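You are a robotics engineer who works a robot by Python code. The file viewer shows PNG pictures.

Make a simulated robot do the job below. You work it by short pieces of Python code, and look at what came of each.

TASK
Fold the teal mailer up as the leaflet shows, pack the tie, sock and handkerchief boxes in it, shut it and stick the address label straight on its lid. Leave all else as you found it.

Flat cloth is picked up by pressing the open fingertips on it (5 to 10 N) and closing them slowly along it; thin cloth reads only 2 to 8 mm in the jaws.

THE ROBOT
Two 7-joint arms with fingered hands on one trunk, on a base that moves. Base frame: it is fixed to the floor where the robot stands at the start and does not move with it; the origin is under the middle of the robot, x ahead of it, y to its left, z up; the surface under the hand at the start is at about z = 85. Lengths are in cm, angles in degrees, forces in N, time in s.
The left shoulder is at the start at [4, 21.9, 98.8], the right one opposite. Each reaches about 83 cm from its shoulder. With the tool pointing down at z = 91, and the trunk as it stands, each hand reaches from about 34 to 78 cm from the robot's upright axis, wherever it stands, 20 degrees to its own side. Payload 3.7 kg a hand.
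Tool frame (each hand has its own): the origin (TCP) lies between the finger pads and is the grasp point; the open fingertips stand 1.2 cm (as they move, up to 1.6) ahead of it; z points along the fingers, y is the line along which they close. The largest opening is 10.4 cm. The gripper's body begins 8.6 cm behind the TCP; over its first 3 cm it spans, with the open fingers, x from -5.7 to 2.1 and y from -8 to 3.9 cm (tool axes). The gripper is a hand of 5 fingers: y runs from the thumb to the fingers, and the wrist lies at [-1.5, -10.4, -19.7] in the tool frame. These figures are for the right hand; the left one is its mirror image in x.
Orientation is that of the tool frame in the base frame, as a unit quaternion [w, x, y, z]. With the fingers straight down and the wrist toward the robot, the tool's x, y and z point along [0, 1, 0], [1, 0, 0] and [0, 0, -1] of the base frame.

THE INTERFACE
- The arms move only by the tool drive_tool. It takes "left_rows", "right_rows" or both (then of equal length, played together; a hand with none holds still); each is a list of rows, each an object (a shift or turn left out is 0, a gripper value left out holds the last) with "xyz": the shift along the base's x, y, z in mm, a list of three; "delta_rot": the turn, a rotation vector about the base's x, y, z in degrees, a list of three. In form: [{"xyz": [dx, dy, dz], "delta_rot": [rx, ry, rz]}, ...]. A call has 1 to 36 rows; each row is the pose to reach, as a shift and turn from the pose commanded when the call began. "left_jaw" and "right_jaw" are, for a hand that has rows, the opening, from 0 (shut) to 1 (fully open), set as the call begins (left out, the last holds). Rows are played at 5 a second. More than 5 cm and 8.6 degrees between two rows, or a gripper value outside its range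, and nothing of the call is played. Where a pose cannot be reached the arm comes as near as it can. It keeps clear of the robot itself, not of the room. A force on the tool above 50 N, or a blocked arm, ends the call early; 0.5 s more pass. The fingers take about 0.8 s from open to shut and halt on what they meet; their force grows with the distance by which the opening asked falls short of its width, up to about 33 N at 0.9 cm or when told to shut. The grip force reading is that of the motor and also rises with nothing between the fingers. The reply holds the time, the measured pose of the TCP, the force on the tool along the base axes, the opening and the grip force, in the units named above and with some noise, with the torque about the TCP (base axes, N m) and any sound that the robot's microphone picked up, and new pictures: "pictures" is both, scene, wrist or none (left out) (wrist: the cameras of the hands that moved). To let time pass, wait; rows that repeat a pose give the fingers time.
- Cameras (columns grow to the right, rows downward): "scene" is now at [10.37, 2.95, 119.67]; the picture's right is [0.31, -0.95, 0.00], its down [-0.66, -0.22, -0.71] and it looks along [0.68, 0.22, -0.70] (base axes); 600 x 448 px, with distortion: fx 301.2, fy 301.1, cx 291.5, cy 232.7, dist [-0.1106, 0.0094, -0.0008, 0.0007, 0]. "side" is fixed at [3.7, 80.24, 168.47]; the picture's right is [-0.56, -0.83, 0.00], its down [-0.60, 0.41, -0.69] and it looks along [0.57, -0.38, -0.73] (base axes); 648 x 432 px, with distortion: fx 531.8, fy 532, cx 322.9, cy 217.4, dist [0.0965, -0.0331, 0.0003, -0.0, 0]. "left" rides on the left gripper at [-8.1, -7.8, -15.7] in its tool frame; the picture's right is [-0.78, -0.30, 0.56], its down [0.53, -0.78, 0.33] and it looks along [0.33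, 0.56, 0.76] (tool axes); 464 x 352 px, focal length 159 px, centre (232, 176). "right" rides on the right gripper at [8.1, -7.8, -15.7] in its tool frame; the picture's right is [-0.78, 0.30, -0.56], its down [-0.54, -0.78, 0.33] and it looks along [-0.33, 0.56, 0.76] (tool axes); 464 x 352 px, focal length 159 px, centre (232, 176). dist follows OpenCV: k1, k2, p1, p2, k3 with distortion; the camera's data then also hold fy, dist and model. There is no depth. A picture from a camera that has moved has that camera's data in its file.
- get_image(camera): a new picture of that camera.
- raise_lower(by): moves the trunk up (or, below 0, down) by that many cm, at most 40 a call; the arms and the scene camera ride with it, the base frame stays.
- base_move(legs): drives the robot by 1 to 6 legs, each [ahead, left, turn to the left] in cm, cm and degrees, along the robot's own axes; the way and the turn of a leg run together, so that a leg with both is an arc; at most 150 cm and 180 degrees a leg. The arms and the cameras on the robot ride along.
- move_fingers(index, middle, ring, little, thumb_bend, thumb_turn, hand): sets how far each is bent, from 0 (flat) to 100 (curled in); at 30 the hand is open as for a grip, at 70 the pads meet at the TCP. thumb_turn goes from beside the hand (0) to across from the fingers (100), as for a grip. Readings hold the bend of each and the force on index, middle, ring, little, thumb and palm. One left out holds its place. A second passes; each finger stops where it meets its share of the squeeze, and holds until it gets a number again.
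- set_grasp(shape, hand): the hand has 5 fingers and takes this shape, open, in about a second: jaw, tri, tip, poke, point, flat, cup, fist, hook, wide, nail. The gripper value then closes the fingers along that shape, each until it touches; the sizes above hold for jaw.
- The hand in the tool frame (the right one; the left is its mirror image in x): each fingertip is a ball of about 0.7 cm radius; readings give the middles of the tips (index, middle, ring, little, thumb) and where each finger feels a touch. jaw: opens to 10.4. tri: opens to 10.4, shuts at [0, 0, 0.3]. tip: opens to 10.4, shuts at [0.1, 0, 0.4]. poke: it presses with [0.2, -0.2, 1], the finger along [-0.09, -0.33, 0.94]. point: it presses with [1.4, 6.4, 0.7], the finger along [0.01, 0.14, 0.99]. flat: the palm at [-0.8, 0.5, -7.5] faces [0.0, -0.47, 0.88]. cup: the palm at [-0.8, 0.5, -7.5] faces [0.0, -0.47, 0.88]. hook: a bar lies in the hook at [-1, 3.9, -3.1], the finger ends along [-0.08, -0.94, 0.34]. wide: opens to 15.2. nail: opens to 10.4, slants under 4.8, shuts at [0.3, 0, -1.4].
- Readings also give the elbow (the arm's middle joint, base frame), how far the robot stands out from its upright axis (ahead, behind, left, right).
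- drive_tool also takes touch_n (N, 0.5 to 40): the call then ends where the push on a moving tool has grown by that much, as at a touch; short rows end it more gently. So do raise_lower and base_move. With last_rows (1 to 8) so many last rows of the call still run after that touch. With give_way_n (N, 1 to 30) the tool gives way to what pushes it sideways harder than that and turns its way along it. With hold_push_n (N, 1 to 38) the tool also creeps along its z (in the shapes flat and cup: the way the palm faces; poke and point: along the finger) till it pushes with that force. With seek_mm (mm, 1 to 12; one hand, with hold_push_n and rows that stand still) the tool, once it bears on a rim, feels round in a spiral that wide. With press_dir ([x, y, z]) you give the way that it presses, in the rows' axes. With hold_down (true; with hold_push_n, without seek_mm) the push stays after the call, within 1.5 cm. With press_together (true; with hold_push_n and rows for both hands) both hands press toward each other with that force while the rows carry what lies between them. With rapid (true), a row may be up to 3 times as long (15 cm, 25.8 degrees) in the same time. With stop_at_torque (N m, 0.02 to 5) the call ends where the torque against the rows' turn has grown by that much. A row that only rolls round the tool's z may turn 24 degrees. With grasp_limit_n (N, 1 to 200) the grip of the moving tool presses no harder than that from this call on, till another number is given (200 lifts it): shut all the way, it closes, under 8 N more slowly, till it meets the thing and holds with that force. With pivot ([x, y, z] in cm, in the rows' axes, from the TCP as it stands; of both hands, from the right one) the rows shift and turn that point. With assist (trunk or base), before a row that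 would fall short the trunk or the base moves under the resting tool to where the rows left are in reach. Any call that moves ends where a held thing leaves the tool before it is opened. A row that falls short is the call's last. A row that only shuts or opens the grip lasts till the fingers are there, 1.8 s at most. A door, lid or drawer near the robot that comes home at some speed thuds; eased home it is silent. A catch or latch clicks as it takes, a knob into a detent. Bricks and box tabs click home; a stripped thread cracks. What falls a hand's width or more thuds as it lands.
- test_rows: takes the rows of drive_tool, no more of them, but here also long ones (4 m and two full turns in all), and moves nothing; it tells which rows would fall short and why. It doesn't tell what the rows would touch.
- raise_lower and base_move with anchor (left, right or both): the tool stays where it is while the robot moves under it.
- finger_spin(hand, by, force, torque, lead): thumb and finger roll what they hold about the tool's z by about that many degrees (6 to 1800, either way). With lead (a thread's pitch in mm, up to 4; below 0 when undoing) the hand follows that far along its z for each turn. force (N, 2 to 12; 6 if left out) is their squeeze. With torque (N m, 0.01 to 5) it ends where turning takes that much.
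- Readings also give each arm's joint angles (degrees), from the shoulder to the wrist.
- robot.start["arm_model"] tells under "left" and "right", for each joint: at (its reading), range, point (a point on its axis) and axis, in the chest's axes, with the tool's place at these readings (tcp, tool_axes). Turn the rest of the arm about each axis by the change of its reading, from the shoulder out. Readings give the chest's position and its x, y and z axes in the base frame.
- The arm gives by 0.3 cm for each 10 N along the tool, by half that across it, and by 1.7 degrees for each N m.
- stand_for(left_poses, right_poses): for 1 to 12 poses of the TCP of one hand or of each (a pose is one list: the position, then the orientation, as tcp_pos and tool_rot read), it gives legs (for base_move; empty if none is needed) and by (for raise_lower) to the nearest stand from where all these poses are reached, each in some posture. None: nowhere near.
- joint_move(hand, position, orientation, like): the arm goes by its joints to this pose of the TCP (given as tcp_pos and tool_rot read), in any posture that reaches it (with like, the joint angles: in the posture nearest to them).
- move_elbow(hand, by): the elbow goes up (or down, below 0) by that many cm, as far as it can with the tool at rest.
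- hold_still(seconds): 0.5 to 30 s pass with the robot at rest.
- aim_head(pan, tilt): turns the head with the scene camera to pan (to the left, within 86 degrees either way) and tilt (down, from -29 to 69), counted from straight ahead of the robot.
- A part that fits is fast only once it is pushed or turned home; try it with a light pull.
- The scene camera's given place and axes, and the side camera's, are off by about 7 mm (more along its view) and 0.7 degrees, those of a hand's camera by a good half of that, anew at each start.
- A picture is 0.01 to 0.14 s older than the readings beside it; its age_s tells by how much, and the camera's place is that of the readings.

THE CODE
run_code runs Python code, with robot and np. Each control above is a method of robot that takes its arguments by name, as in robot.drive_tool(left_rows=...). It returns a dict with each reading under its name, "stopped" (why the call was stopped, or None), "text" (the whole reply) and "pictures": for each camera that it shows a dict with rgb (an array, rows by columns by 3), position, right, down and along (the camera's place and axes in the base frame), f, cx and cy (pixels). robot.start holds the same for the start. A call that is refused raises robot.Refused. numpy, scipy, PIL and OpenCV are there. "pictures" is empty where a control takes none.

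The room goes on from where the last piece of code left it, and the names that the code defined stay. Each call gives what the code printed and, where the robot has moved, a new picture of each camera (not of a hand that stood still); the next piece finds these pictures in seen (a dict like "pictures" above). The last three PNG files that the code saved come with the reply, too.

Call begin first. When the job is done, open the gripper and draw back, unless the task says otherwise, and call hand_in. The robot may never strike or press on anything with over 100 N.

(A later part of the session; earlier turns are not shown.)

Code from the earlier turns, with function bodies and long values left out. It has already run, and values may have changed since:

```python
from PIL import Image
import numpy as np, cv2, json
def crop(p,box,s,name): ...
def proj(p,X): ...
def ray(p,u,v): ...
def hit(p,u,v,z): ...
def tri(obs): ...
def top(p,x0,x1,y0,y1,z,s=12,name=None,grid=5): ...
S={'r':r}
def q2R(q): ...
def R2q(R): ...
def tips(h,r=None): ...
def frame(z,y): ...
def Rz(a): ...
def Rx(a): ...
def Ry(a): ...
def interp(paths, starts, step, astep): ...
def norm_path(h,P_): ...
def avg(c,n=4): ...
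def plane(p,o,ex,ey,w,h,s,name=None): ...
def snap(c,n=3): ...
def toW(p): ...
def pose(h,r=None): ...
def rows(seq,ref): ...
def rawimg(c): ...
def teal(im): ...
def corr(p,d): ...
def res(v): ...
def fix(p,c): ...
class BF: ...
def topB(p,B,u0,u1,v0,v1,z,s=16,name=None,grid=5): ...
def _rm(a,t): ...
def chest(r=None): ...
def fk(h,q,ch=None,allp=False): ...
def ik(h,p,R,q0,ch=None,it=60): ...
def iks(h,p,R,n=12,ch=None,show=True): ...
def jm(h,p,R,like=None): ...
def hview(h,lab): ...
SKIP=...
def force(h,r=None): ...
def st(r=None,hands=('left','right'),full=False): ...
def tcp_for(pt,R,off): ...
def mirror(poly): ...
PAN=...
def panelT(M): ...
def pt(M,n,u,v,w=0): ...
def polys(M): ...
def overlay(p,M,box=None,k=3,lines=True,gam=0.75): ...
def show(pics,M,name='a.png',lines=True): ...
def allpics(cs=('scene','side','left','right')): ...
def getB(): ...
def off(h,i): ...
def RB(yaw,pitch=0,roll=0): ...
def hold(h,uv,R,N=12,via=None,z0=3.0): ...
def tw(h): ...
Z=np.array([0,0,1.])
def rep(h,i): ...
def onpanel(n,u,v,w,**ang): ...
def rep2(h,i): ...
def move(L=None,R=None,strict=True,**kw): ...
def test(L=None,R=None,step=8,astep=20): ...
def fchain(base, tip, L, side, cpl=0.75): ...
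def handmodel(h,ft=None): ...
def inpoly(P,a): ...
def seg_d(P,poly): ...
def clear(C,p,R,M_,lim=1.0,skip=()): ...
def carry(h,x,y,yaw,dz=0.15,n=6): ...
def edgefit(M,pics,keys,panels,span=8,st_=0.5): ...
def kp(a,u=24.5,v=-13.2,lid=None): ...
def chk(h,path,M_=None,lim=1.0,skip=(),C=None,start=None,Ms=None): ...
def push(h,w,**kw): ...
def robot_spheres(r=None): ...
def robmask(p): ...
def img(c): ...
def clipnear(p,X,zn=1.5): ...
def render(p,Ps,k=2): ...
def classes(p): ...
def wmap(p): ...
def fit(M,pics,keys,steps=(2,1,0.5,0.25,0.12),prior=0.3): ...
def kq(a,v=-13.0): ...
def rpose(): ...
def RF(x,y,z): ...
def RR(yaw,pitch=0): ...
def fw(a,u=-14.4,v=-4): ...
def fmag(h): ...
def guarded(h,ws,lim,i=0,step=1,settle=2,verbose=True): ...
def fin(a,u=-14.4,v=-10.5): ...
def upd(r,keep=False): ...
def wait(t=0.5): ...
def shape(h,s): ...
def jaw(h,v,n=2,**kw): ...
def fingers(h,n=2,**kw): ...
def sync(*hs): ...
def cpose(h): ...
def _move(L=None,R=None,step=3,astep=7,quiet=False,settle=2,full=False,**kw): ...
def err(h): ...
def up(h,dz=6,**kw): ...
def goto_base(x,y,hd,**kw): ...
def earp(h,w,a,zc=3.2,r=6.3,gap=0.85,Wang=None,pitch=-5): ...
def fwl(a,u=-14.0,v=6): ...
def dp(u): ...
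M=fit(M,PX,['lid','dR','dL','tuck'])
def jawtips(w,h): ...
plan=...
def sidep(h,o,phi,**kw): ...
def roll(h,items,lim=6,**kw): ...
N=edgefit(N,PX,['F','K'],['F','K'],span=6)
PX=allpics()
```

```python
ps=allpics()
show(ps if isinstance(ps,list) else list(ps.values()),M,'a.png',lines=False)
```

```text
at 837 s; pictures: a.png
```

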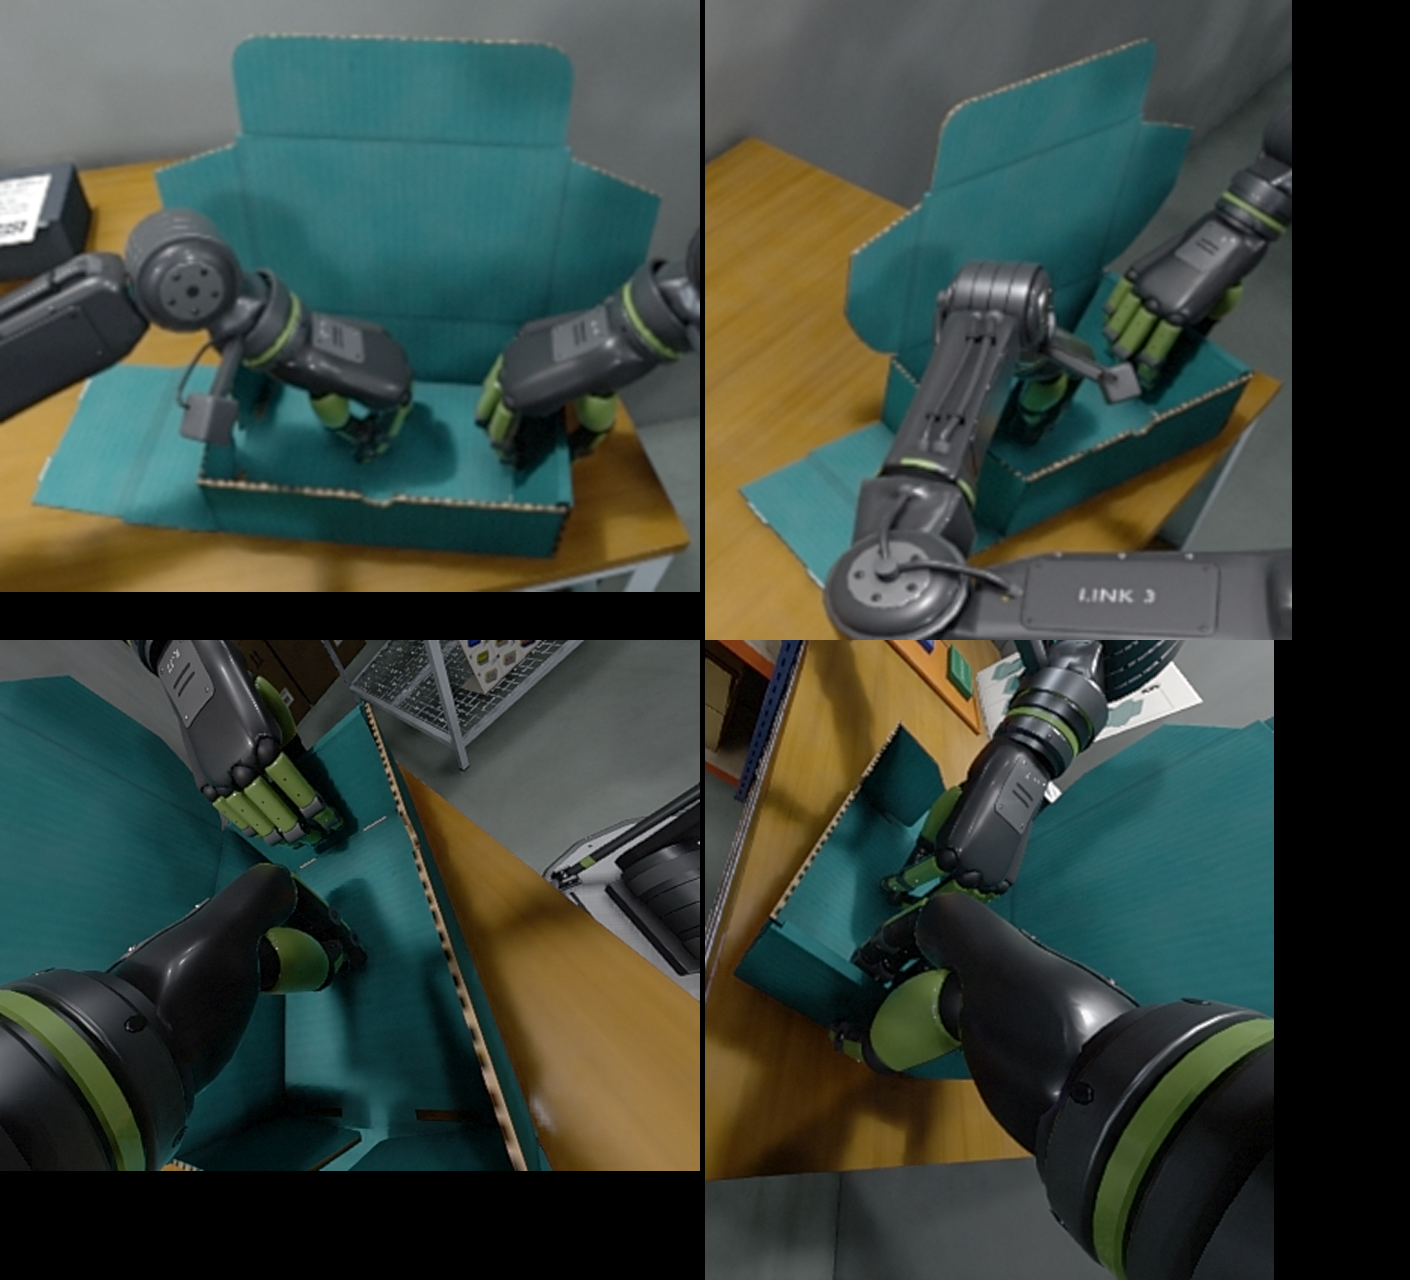

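```python
ok=roll('right',[(90,173),(90,180)],lim=10)
print(S['r']['text'])
crop(img('left'),(140,40,320,180),5,'a.png')
```

```text
(90, 173) w 2.13 [-0.16 -9.82  2.89] F [-0.7  2.9  4.8] [9.7, 6.5, 1.8, 0.0, 13.8, 0.0] None []
GUARD
time: 838.6
left_tcp_pos: [50.29, 0.62, 86.09]
left_tool_rot: [0.002, 0.998, 0.067, 0.003]
left_wrist_force: [-0.1, -1.7, 17.7]
left_mean force: [-0.78, -2.53, 17.78]
left_still pressing with: 18
left_torque: [0.09, 0.13, 0.02]
left_grip_width: 0.0
left_finger_force: 33.4
left_shape: jaw
left_bend: [74.0, 74.0, 71.0, 71.0, 79.0, 100.0]
left_finger forces: [18.9, 0.0, 1.2, 0.1, 0.0, 0.0]
left_fingertips: [[-0.51, -0.67, -0.04], [1.15, -0.45, 0.03], [2.71, 0.24, -0.03], [4.31, 0.55, -1.23], [0.21, 1.05, -0.46]]
left_touch: [[-0.62, -0.43, 0.43], -, [2.33, 0.21, 0.72], -, -]
left_joint angles: [60.8, 36.6, -66.9, 102.3, 82.9, -64.5, -25.0]
left_elbow: [34.04, 35.41, 101.87]
right_tcp_pos: [48.34, -13.48, 88.32]
right_tool_rot: [-0.001, 0.036, 0.999, -0.032]
right_wrist_force: [-0.3, 2.9, 5.4]
right_mean force: [-0.43, 2.93, 4.84]
right_torque: [0.19, -0.05, 0.06]
right_grip_width: 2.13
right_finger_force: 13.4
right_shape: jaw
right_bend: [62.0, 62.0, 63.0, 64.0, 63.0, 100.0]
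right_finger forces: [9.7, 6.5, 1.8, 0.0, 13.8, 0.0]
right_fingertips: [[0.58, 1.81, 0.28], [-1.13, 1.81, 0.32], [-2.76, 1.79, -0.13], [-4.22, 1.72, -1.22], [0.02, -1.31, 0.29]]
right_touch: [[0.56, 1.4, 0.47], [-1.13, 1.42, 0.52], [-2.8, 1.21, 0.1], -, [0.07, -0.92, 0.05]]
right_joint angles: [45.6, 32.1, -39.9, 106.7, 76.3, -90.1, -32.0]
right_elbow: [30.81, -41.6, 96.11]
right joints allow a turn about the tool's z of: [90.0, -160.0]
trunk travel left (down, up): [-37.9, 9.2]
robot x, y, heading: [6.13, -3.77, -0.4]
stands out: [50.6, 35.8, 46.7, 45.4]
chest position: [6.11, -3.72, 114.31]
chest axes: [[1.0, -0.0076, 0.0001], [0.0076, 1.0, 0.0], [-0.0001, 0.0, 1.0]]
head pan, tilt: [0.1, 45.1]
at 839 s; pictures: scene, side, a.png
```

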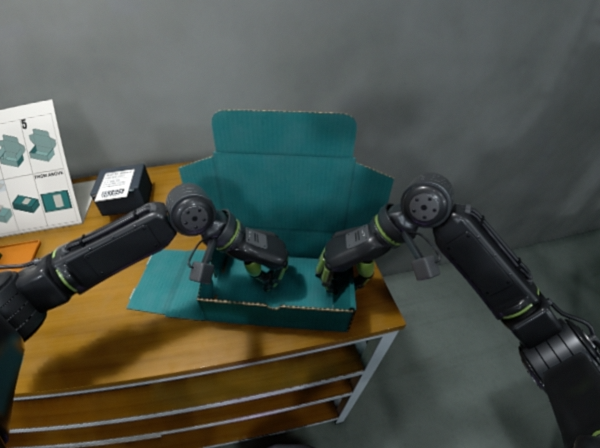

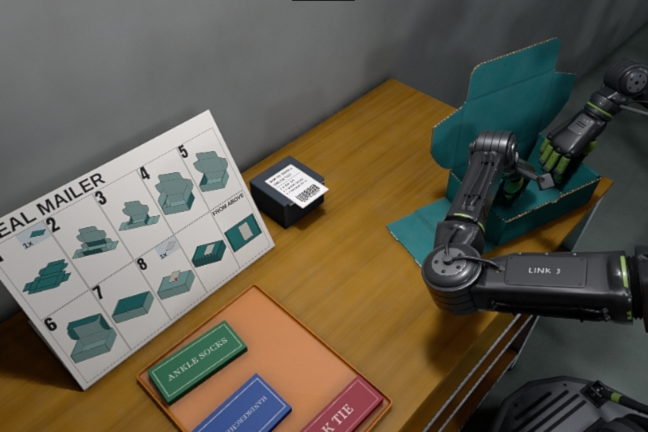

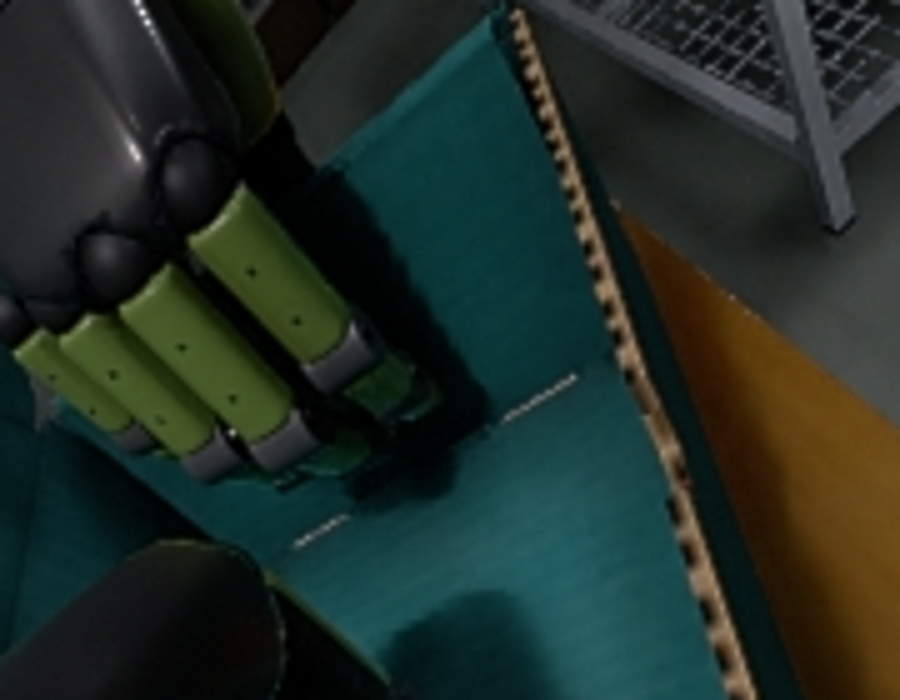

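```python
def snd():
    return [l for l in S['r']['text'].split('\n') if any(k in l.lower() for k in ('sound','click','thud','crack','hear'))]
print(S['wright'])
for w in (0.12,0.06):
    jaw('right',w,3); S['wright']=w
    print(w,S['r']['right_grip_width'],S['r']['right_finger forces'],force('right').round(1),snd())
    if snd(): break
crop(img('left'),(140,40,320,180),5,'a.png')
```

```text
0.17987371637153068
0.12 1.24 [7.8, 3.7, 0.5, 0.1, 15.4, 0.0] [-0.8 -0.4  4. ] ['heard: click, click']
at 840 s; pictures: scene, right, side, a.png
```

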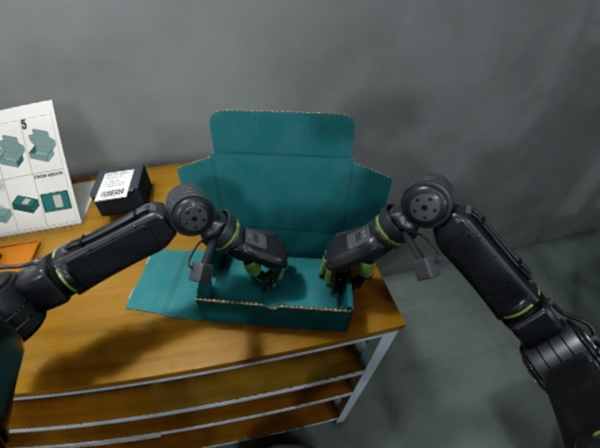

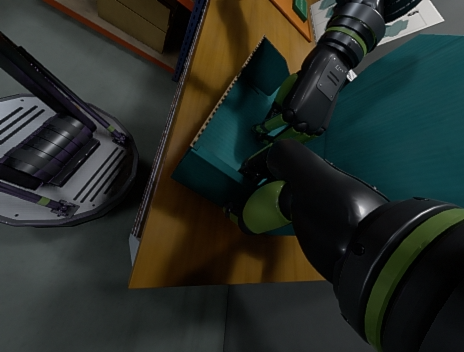

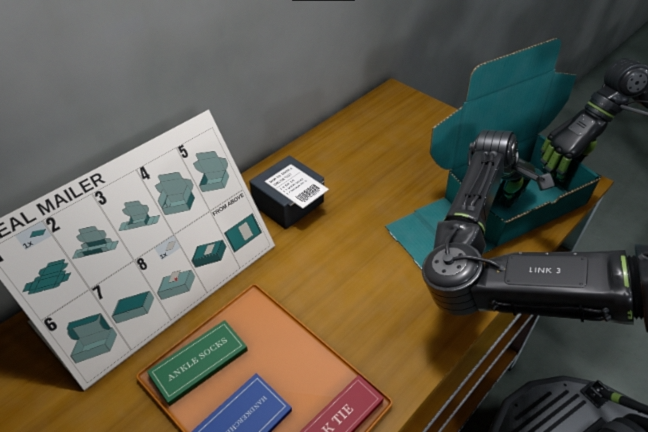

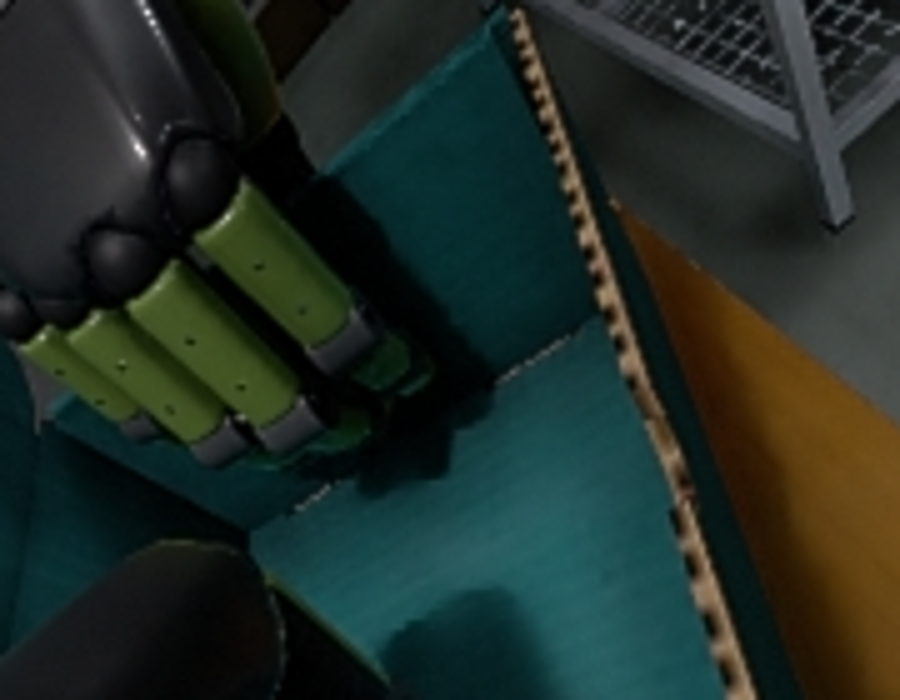

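```python
M.update(oR=90,sR=90,iR=90,F=89)
print(SKIP)
print(PAN)
p,R=pose('left'); B=getB(); uB=Rz(M['yaw']).apply([1,0,0]); vB=Rz(M['yaw']).apply([0,1,0])
C=handmodel('left')
for du in (0,2,3,3.5,4,4.5): print(du,clear(C,p+Z*1.0-uB*du,R,M,2.0))
```

```text
('time', 'left_tcp', 'right_tcp', 'left_tool', 'right_tool', 'left_wrist', 'right_wrist', 'left_torque', 'right_torque', 'left_grip', 'right_grip', 'left_finger', 'right_finger', 'left_shape', 'right_shape', 'left_bend', 'right_bend', 'left_joint', 'right_joint', 'left_elbow', 'right_elbow', 'trunk tr', 'robot x', 'stands out', 'chest', 'head pan', 'left joints', 'right joints', 'stopped in', 'left_mean', 'right_mean')
{'base': (None, None, None, [(-8.15, -12.7), (8.15, -12.7), (8.15, 12.7), (-8.15, 12.7)]), 'F': ('base', (-8.15, 0), (-1, 0), [(-8.15, 12.45), (-16, 12.45), (-16, 1), (-15.3, 0.75), (-15, 0), (-15.3, -0.75), (-16, -1), (-16, -12.45), (-8.15, -12.45)]), 'K': ('base', (8.15, 0), (1, 0), [(8.15, 12.45), (16, 12.45), (16, -12.45), (8.15, -12.45)]), 'lid': ('K', (16, 0), (1, 0), [(16, 11.65), (31.8, 11.65), (31.8, -11.65), (16, -11.65)]), 'tuck': ('lid', (31.8, 0), (1, 0), [(31.8, 11.2), (37.5, 11.15), (38.6, 10.6), (39, 9.5), (39, -9.5), (38.6, -10.6), (37.5, -11.15), (31.8, -11.2)]), 'eKL': ('K', (0, 12.45), (0, 1), [(8.5, 12.45), (8.5, 20.2), (14.2, 20.2), (15.5, 17.8), (15.8, 12.45)]), 'eFL': ('F', (0, 12.45), (0, 1), [(-8.5, 12.45), (-8.5, 20.2), (-14.2, 20.2), (-15.5, 17.8), (-15.8, 12.45)]), 'oL': ('base', (0, 12.75), (0, 1), [(-8.2, 12.7), (-8.2, 20.55), (8.2, 20.55), (8.2, 12.7)]), 'sL': ('oL', (0, 20.55), (0, 1), [(-7.9, 20.55), (-7.9, 21.3), (7.9, 21.3), (7.9, 20.55)]), 'iL': ('sL', (0, 21.3), (0, 1), [(-7.9, 21.3), (-7.6, 28.9), (7.6, 28.9), (7.9, 21.3)]), 'dL': ('lid', (0, 11.65), (0, 1), [(16.2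, 11.65), (16.7, 13.5), (18, 15), (20.3, 16.9), (23, 18.55), (28.7, 18.55), (31, 11.65)]), 'eKR': ('K', (0, -12.45), (0, -1), [(8.5, -12.45), (8.5, -20.2), (14.2, -20.2), (15.5, -17.8), (15.8, -12.45)]), 'eFR': ('F', (0, -12.45), (0, -1), [(-8.5, -12.45), (-8.5, -20.2), (-14.2, -20.2), (-15.5, -17.8), (-15.8, -12.45)]), 'oR': ('base', (0, -12.75), (0, -1), [(-8.2, -12.7), (-8.2, -20.55), (8.2, -20.55), (8.2, -12.7)]), 'sR': ('oR', (0, -20.55), (0, -1), [(-7.9, -20.55), (-7.9, -21.3), (7.9, -21.3), (7.9, -20.55)]), 'iR': ('sR', (0, -21.3), (0, -1), [(-7.9, -21.3), (-7.6, -28.9), (7.6, -28.9), (7.9, -21.3)]), 'dR': ('lid', (0, -11.65), (0, -1), [(16.2, -11.65), (16.7, -13.5), (18, -15), (20.3, -16.9), (23, -18.55), (28.7, -18.55), (31, -11.65)])}
0 ['index/base 1.1', 'middle/base 1.0', 'ring/base 1.1', 'thumb/base 1.5', 'middle/table 1.2']
2 ['index/base 1.1', 'middle/base 1.0', 'ring/base 1.1', 'thumb/base 1.5', 'middle/table 1.2']
3 ['index/base 1.1', 'middle/base 1.0', 'ring/base 1.1', 'thumb/base 1.5', 'middle/table 1.2']
3.5 ['index/base 1.1', 'middle/base 1.0', 'ring/base 1.1', 'thumb/base 1.5', 'thumb/F 1.8', 'middle/table 1.2']
4 ['index/base 1.1', 'middle/base 1.0', 'ring/base 1.1', 'thumb/base 1.5', 'thumb/F 1.3', 'middle/table 1.2']
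4.5 ['index/base 1.1', 'middle/base 1.0', 'ring/base 1.1', 'thumb/base 1.5', 'index/F 1.8', 'thumb/F 0.8', 'middle/table 1.2']
at 840 s; pictures: none, as the robot has not moved
```

```python
sync('left'); p,R=pose('left')
move(L=[(p+Z*1.5,R),(p+Z*1.5-uB*4.7,R)],step=1.5,full=True)
pr,Rr=cpose('right'); move(R=(pr+Z*0.2,Rr),settle=4); 
def leg_to(a,b):
    d=Rz(-a[2]).apply([b[0]-a[0],b[1]-a[1],0])[:2]; th=np.radians(b[2]-a[2])
    if abs(th)<1e-3: return [float(d[0]),float(d[1]),0.0]
    V=np.array([[np.sin(th),-(1-np.cos(th))],[1-np.cos(th),np.sin(th)]])/th
    v=np.linalg.solve(V,d); return [float(v[0]),float(v[1]),float(np.degrees(th))]
def orbit(x,y,yaw,n=1):
    r0=np.array(rpose()); rel=Rz(-r0[2]).apply([M['x']-r0[0],M['y']-r0[1],0]); ry=M['yaw']-r0[2]; legs=[]; a=r0
    for t in np.linspace(0,1,n+1)[1:]:
        bx,by,bw=M['x']+(x-M['x'])*t,M['y']+(y-M['y'])*t,M['yaw']+(yaw-M['yaw'])*t
        q=np.array([bx,by,0])-Rz(bw-ry).apply(rel); b=(q[0],q[1],bw-ry); legs.append(leg_to(a,b)); a=b
        assert q[0]<8.6
    print(np.round(legs,1),'aim',np.round(a,1))
    r=upd(robot.base_move(legs=legs)); r1=rpose(); print('base',np.round(r1,1),r['stopped'])
    q=np.array([r1[0],r1[1],0])+Rz(r1[2]).apply(rel); M.update(x=q[0],y=q[1],yaw=r1[2]+ry); sync('left'); sync('right'); st(r)
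orbit(48.5,-11.5,-5)
ps=allpics(); show(ps,M,'a.png')
```

```text
> right_touch: [-, [-1.15, 0.6, 0.39], -, [-4.24, 0.4, -1.14], [-0.02, -0.48, 0.24]]
left p [44.87 -8.59 86.61] z [ 0.  0. -1.] y [-0.08 -1.   -0.  ] F [ 0.2 -0.5 -0.1] w 0.0 ff [0.1, 0.0, 0.1, 0.0, 0.0, 0.0]
   j [58.9, 41.3, -66.9, 114.0, 79.5, -64.7, -17.0] elb [ 40.  30. 102.] bend [73.0, 74.0, 71.0, 71.0, 79.0, 100.0] tips [[44.3, -8.0, 86.5], [46.1, -8.2, 86.6], [47.6, -9.0, 86.6], [49.1, -9.5, 87.8], [45.1, -9.8, 87.2]]
  > right_touch: [-, -, -, [-4.22, 0.37, -1.07], [-0.01, -0.52, 0.31]]
right p [ 44.12 -23.79  88.27] z [-0.02 -0.07 -1.  ] y [ 0.28  0.96 -0.08] F [-0.1 -0.   0. ] w 1.01 ff [0.2, 0.2, 0.0, 0.4, 0.6, 0.0]
[[-0.1 -7.9 11.8]] aim [  4.1 -12.8  -1. ]
base [  3.9 -12.6  -0.6] None
  > right_touch: [[0.68, 0.67, 0.46], -, -, -, [-0.11, -0.4, 0.32]]
left p [43.68 -8.25 86.72] z [-0.  0. -1.] y [ 0.13 -0.99 -0.  ] F [-0.6  0.1  0. ] w 0.0 ff [0.1, 0.0, 0.1, 0.0, 0.1, 0.0]
right p [ 46.05 -23.3   88.28] z [-0.01 -0.07 -1.  ] y [ 0.08  0.99 -0.07] F [-0.7 -0.4  0.1] w 1.0 ff [0.5, 0.2, 0.0, 0.0, 0.3, 0.0]
at 848 s; pictures: scene, right, left, side, a.png
```

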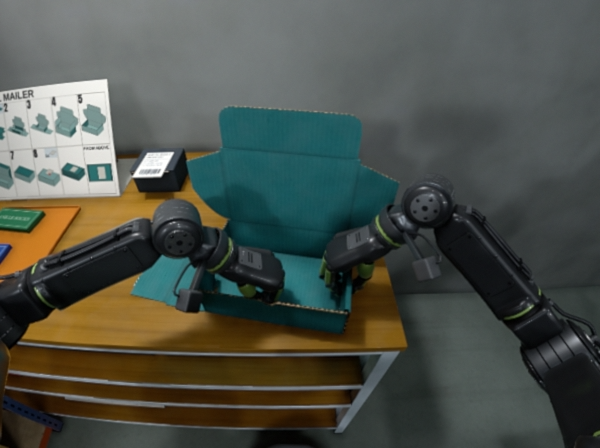

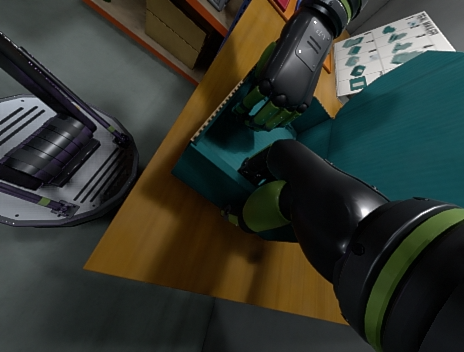

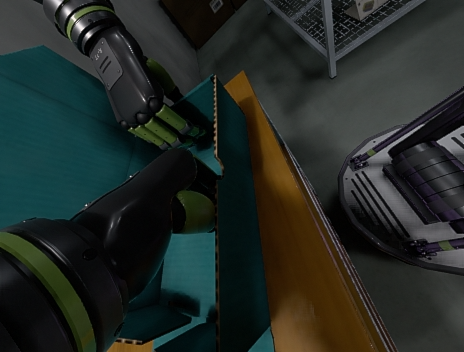

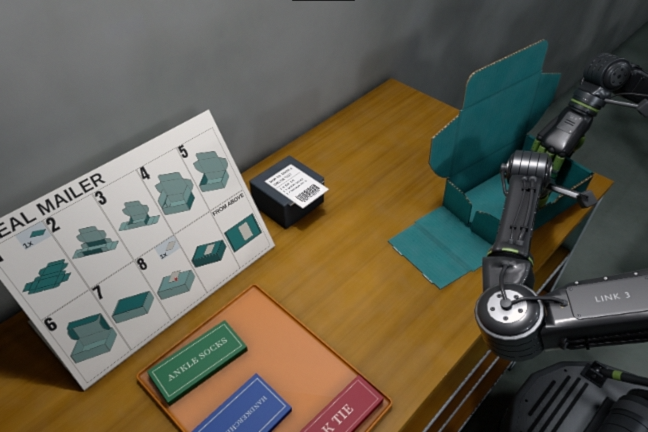

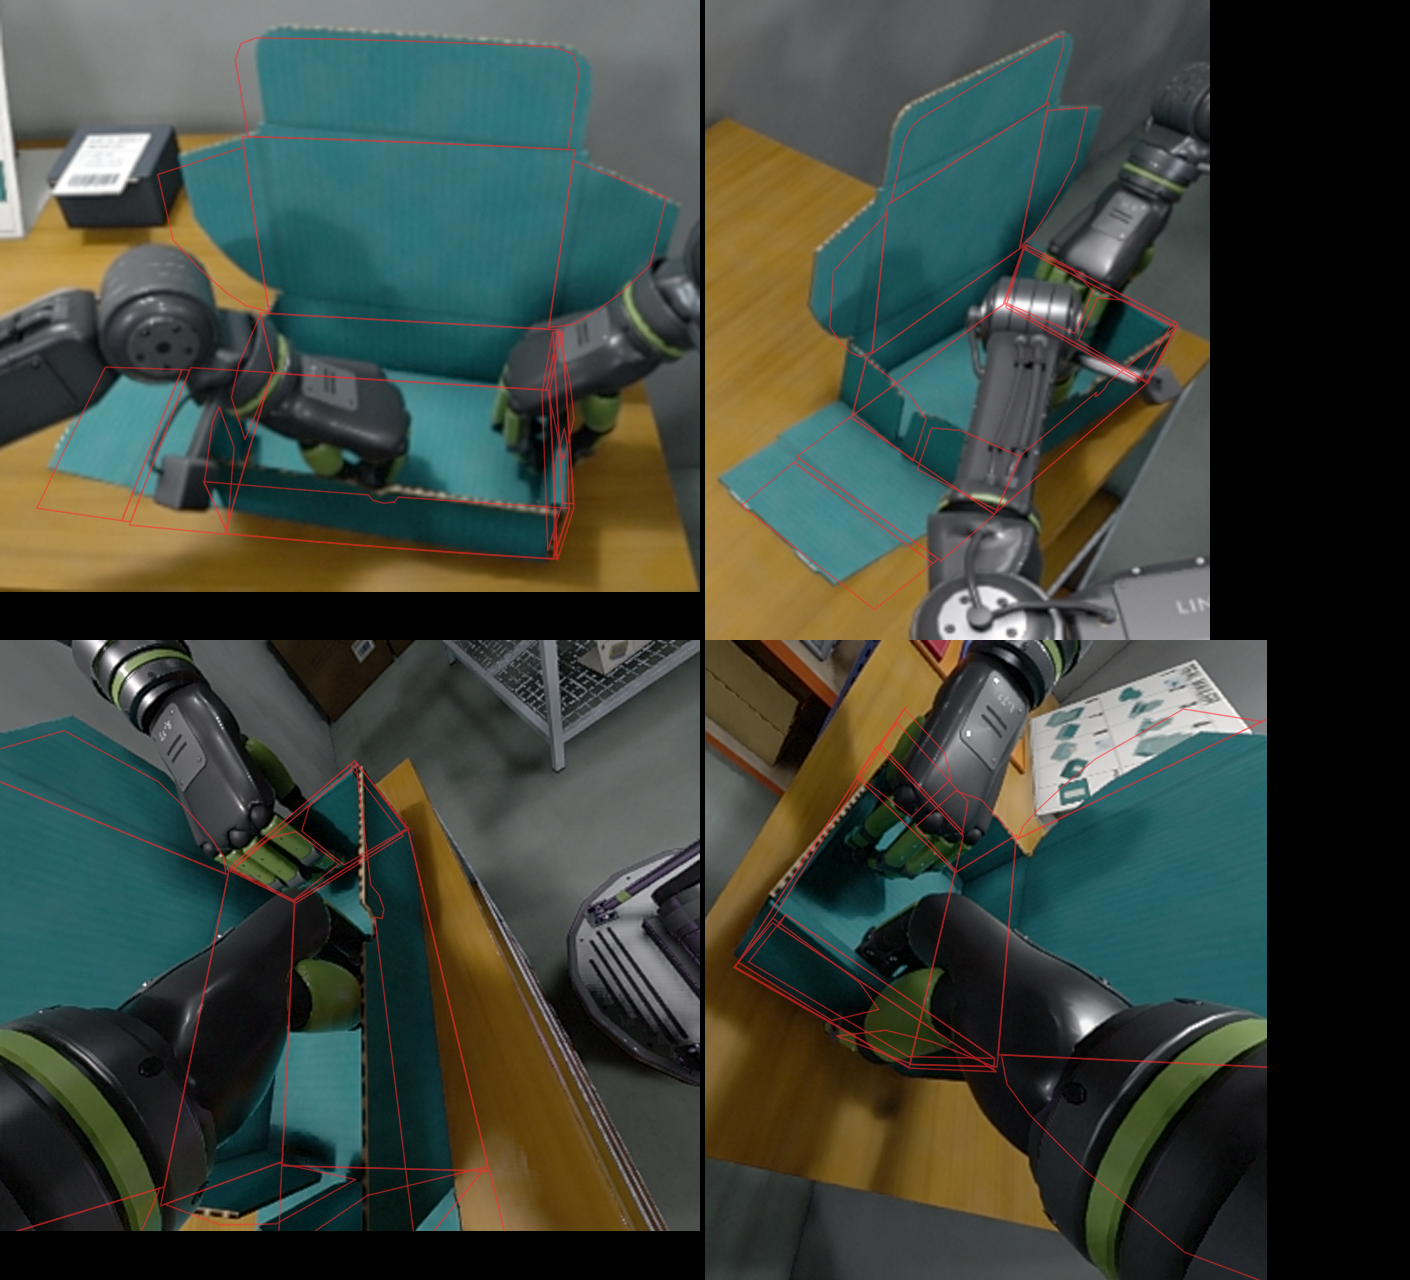

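```python
jaw('right',0.04,4); S['wright']=0.04; st()
orbit(47.3,-10,15,n=2)
ps=allpics(); M2=fit(M,ps[:2],['x','y','yaw']); show(ps,M2,'a.png'); print(M)
```

```text
> right_touch: [[0.61, 0.66, 0.37], [-1.06, 0.51, 0.36], -, -, [-0.14, -0.36, 0.14]]
left p [43.58 -8.29 86.54] z [ 0.  0. -1.] y [ 0.13 -0.99 -0.  ] F [-0.1  0.   0.2] w 0.0 ff [0.1, 0.1, 0.0, 0.0, 0.0, 0.0]
right p [ 46.11 -23.21  88.36] z [-0.01 -0.07 -1.  ] y [ 0.08  0.99 -0.07] F [-0.  -0.1  0. ] w 0.67 ff [7.3, 2.9, 0.0, 0.0, 9.9, 0.0]
[[-0.1 -7.1  9.8]
 [ 0.  -7.   9.8]] aim [  6.  -26.4  19. ]
base [  6.2 -26.5  19.1] None
  > right_touch: [[0.73, 0.6, 0.43], [-1.04, 0.4, 0.4], -, -, [-0.09, -0.53, 0.3]]
left p [41.82 -8.78 86.44] z [-0.  0. -1.] y [ 0.46 -0.89 -0.  ] F [-0.3 -0.4 -0.1] w 0.0 ff [0.1, 0.0, 0.0, 0.0, 0.0, 0.0]
right p [ 49.05 -21.89  88.32] z [ 0.02 -0.07 -1.  ] y [-0.26  0.96 -0.07] F [-0.2  0.8  0.1] w 0.54 ff [3.7, 1.6, 0.0, 0.2, 6.0, 0.1]
{'x': 47.5, 'y': -9.3, 'yaw': 10.1}
{'x': np.float64(47.42774408619191), 'y': np.float64(-10.022483449633668), 'yaw': np.float64(15.100000000000001), 'F': 89, 'K': 90.0, 'lid': -7.52, 'dR': 2.4800000000000004, 'dL': 1.5199999999999996, 'tuck': 5.720000000000004, 'eFR': 88, 'eFL': 79.5, 'eKR': 82, 'eKL': 84.5, 'sy': 0.15, 'oL': -0.52, 'oR': 90, 'sR': 90, 'iR': 90}
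at 854 s; pictures: scene, right, left, side, a.png
```

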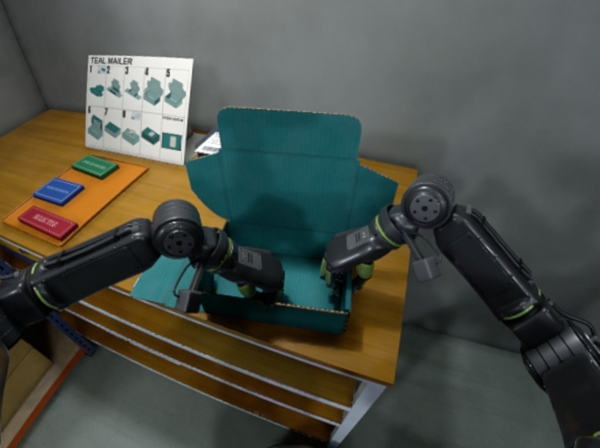

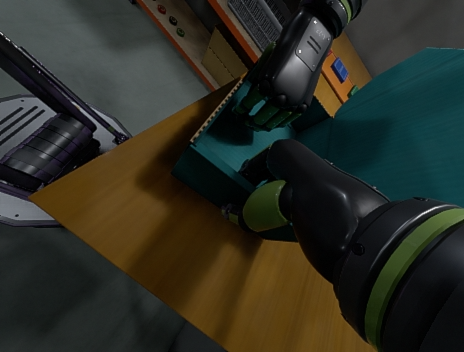

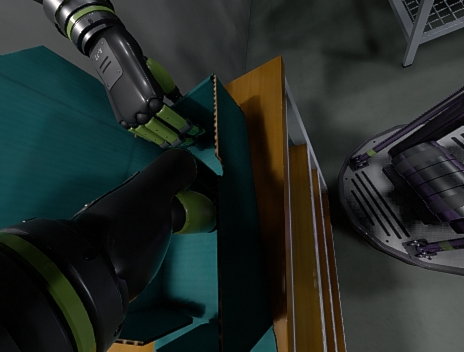

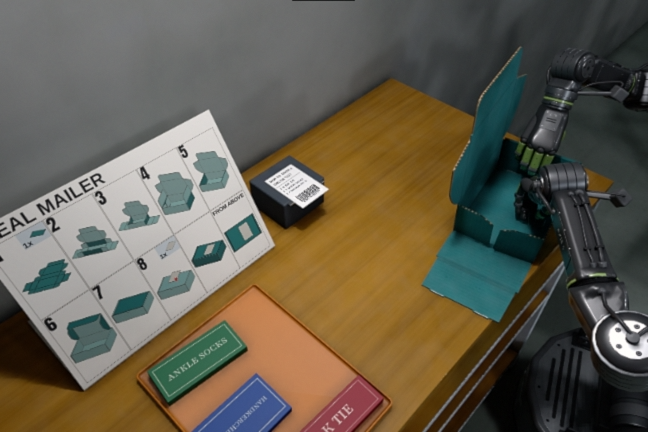

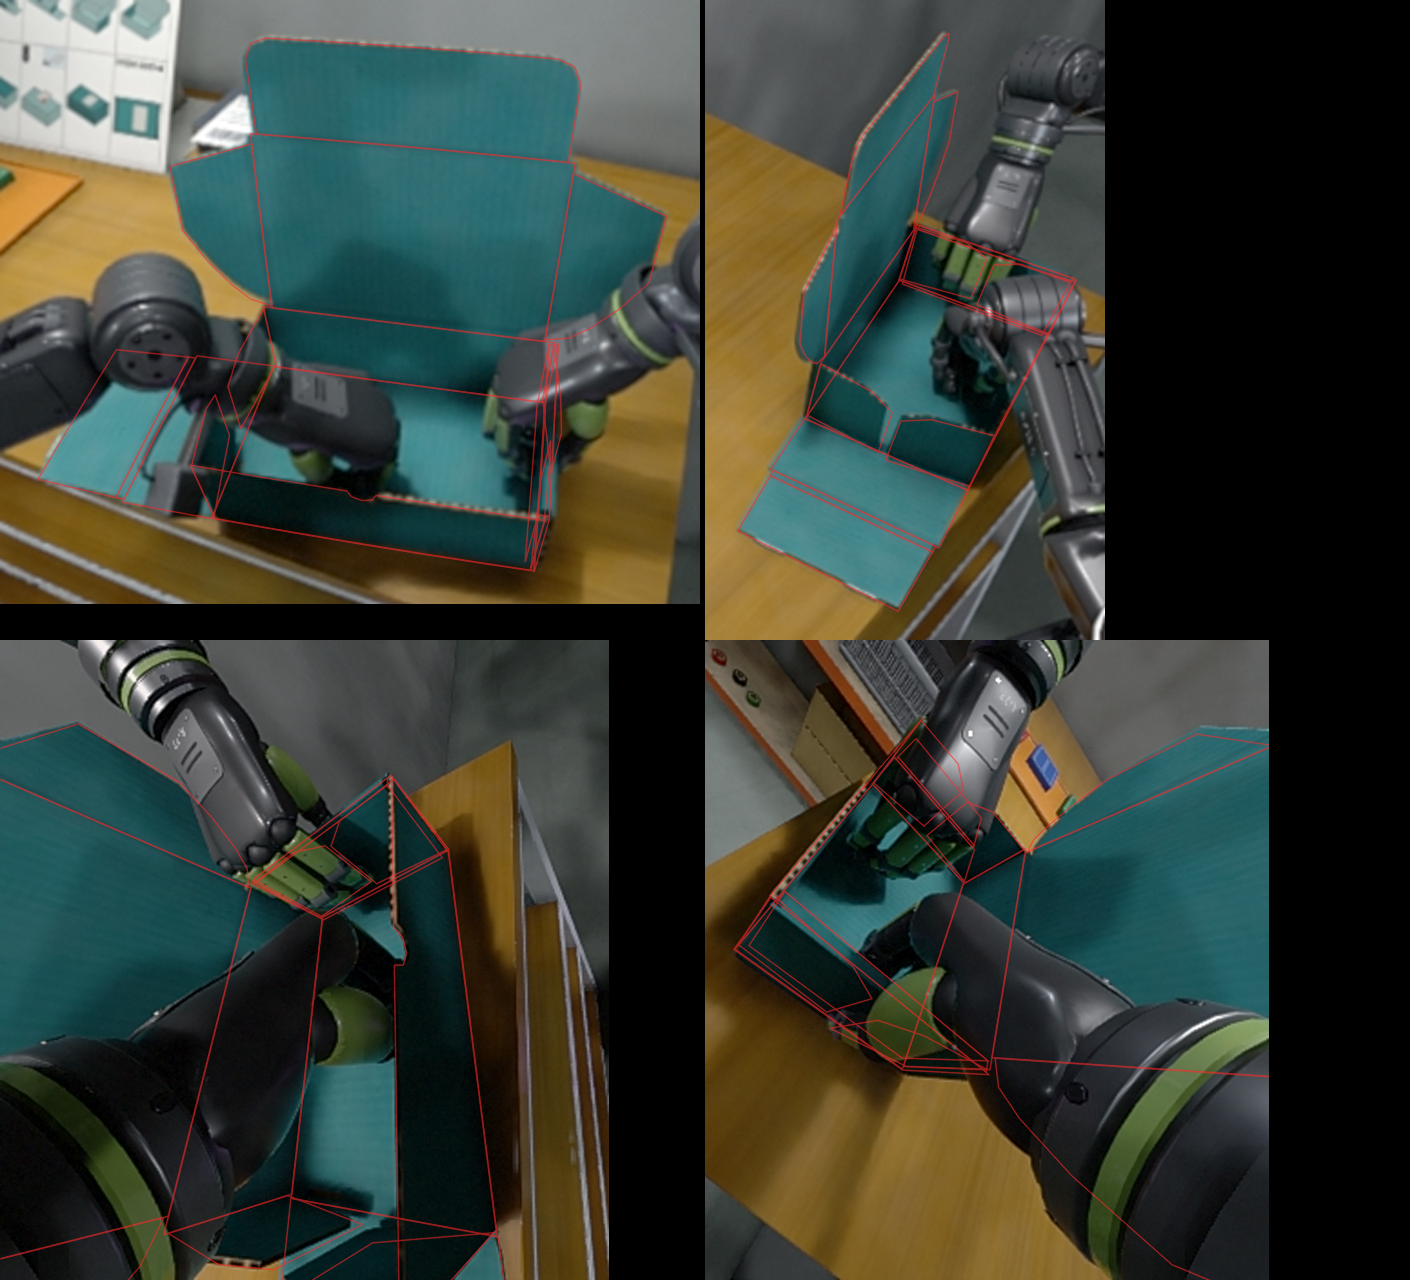

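```python
M.update(M2)
orbit(46.3,-7.5,22)
def carry2(x,y,yaw,n=4,go=True):
    B0=getB(); P={}
    for h in ('left','right'):
        p,R=cpose(h); loc=B0.inv(p); P[h]=[]
        for t in np.linspace(0,1,n+1)[1:]:
            Bt=BF(M['x']+(x-M['x'])*t,M['y']+(y-M['y'])*t,M['yaw']+(yaw-M['yaw'])*t)
            P[h].append((Bt(loc),Rz(Bt.yaw-B0.yaw)*R))
    ok=test(L=P['left'],R=P['right'])
    if ok and go: move(L=P['left'],R=P['right'],step=0.8,astep=1.5,full=True); M.update(x=x,y=y,yaw=yaw)
    return ok
print(carry2(45.8,-9,34,go=False))
# table clearance of the left hand's mirrored path, for candidate box poses
Msave=dict(M); Cl=handmodel('left',ft=np.array(jawtips(1.0,'left')))
for (x,yaw) in [(45.8,26),(45.8,30),(45.8,34),(45,30),(44,26)]:
    M.update(x=x,yaw=yaw); B=getB(); out=[]
    for o in (-14,0,8):
        (p,R),w,ang=sidep('left',o,0)
        X=R.apply(Cl[:,:3])+p; m=X[:,2]-Cl[:,3]<85.2
        out.append(round(36.4-(X[m,0]+Cl[m,3]).max(),1) if m.any() else None)
    print(x,yaw,out)
M.update(Msave); B=getB()
```

```text
Traceback (most recent call last):
  File "code81", line 2, in <module>
    orbit(46.3,-7.5,22)
    ~~~~~^^^^^^^^^^^^^^
  File "code79", line 14, in orbit
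    assert q[0]<8.6
           ^^^^^^^^
AssertionError
at 854 s; pictures: none, as the robot has not moved
```

```python
def carry2(x,y,yaw,n=4,go=True):
    B0=getB(); P={}
    for h in ('left','right'):
        p,R=cpose(h); loc=B0.inv(p); P[h]=[]
        for t in np.linspace(0,1,n+1)[1:]:
            Bt=BF(M['x']+(x-M['x'])*t,M['y']+(y-M['y'])*t,M['yaw']+(yaw-M['yaw'])*t)
            P[h].append((Bt(loc),Rz(Bt.yaw-B0.yaw)*R))
    ok=test(L=P['left'],R=P['right'])
    if ok and go: move(L=P['left'],R=P['right'],step=0.8,astep=1.5,full=True); M.update(x=x,y=y,yaw=yaw)
    return ok
print(carry2(45.5,-9,30,go=False))
Msave=dict(M); Cl=handmodel('left',ft=np.array(jawtips(1.0,'left')))
for (x,yaw) in [(45.8,26),(45.8,30),(45.8,34),(45,30),(44,26),(44,30)]:
    M.update(x=x,yaw=yaw); B=getB(); out=[]
    for o in (-14,0,8):
        (p,R),w,ang=sidep('left',o,0)
        X=R.apply(Cl[:,:3])+p; m=X[:,2]-Cl[:,3]<85.2
        out.append(round(36.4-(X[m,0]+Cl[m,3]).max(),1) if m.any() else None)
    print(x,yaw,out)
M.update(Msave); B=getB()
```

```text
True
45.8 26 [np.float64(0.9), np.float64(1.2), np.float64(3.5)]
45.8 30 [np.float64(2.6), np.float64(2.9), np.float64(5.0)]
45.8 34 [np.float64(4.3), np.float64(4.6), np.float64(6.5)]
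45 30 [np.float64(3.4), np.float64(3.7), np.float64(5.8)]
44 26 [np.float64(2.7), np.float64(3.0), np.float64(5.3)]
44 30 [np.float64(4.4), np.float64(4.7), np.float64(6.8)]
at 854 s; pictures: scene, side
```

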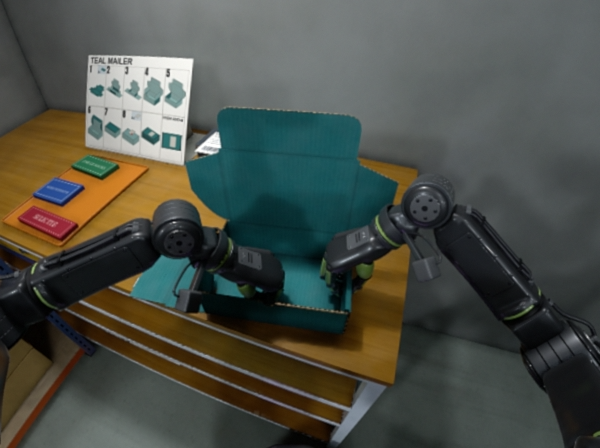

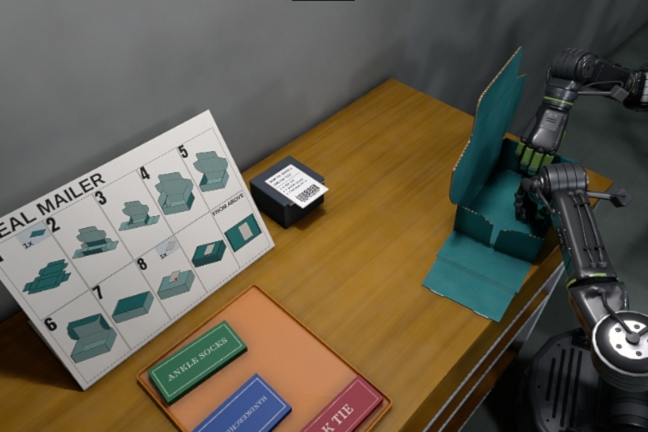

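```python
carry2(45.5,-9,30)
ps=allpics(); M2=fit(M,ps[:2],['x','y','yaw']); show(ps,M2,'a.png'); print(M)
```

```text
> right_touch: [[0.63, 0.57, 0.35], [-1.12, 0.37, 0.41], [-2.74, 0.13, -0.06], -, [-0.09, -0.52, 0.34]]
left p [ 39.87 -10.36  86.66] z [-0.01  0.   -1.  ] y [ 0.73 -0.68 -0.01] F [0.5 0.1 0.5] w 0.0 ff [0.0, 0.0, 0.0, 0.0, 0.2, 0.1]
   j [55.2, 41.5, -67.2, 125.9, 58.7, -67.4, 15.3] elb [ 16.  21. 101.] bend [73.0, 74.0, 71.0, 71.0, 79.0, 100.0] tips [[39.1, -10.4, 86.6], [40.3, -9.2, 86.6], [41.9, -8.5, 86.7], [43.2, -7.6, 87.9], [41.0, -10.9, 87.2]]
right p [ 51.29 -20.32  88.24] z [ 0.04 -0.06 -1.  ] y [-0.57  0.82 -0.07] F [ 0.1 -0.3 -0.1] w 0.59 ff [4.0, 1.6, 0.5, 0.1, 6.4, 0.0]
   j [52.4, 26.4, -43.2, 92.6, 83.4, -96.7, -53.7] elb [ 44. -50.  98.] bend [68.0, 68.0, 70.0, 71.0, 68.0, 100.0] tips [[50.2, -19.8, 87.8], [51.6, -18.9, 87.7], [53.0, -18.2, 88.2], [54.3, -17.4, 89.3], [51.9, -21.1, 88.1]]
{'x': 45.9, 'y': -8.8, 'yaw': 29.6}
{'x': 45.5, 'y': -9, 'yaw': 30, 'F': 89, 'K': 90.0, 'lid': -7.52, 'dR': 2.4800000000000004, 'dL': 1.5199999999999996, 'tuck': 5.720000000000004, 'eFR': 88, 'eFL': 79.5, 'eKR': 82, 'eKL': 84.5, 'sy': 0.15, 'oL': -0.52, 'oR': 90, 'sR': 90, 'iR': 90}
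at 858 s; pictures: scene, right, left, side, a.png
```

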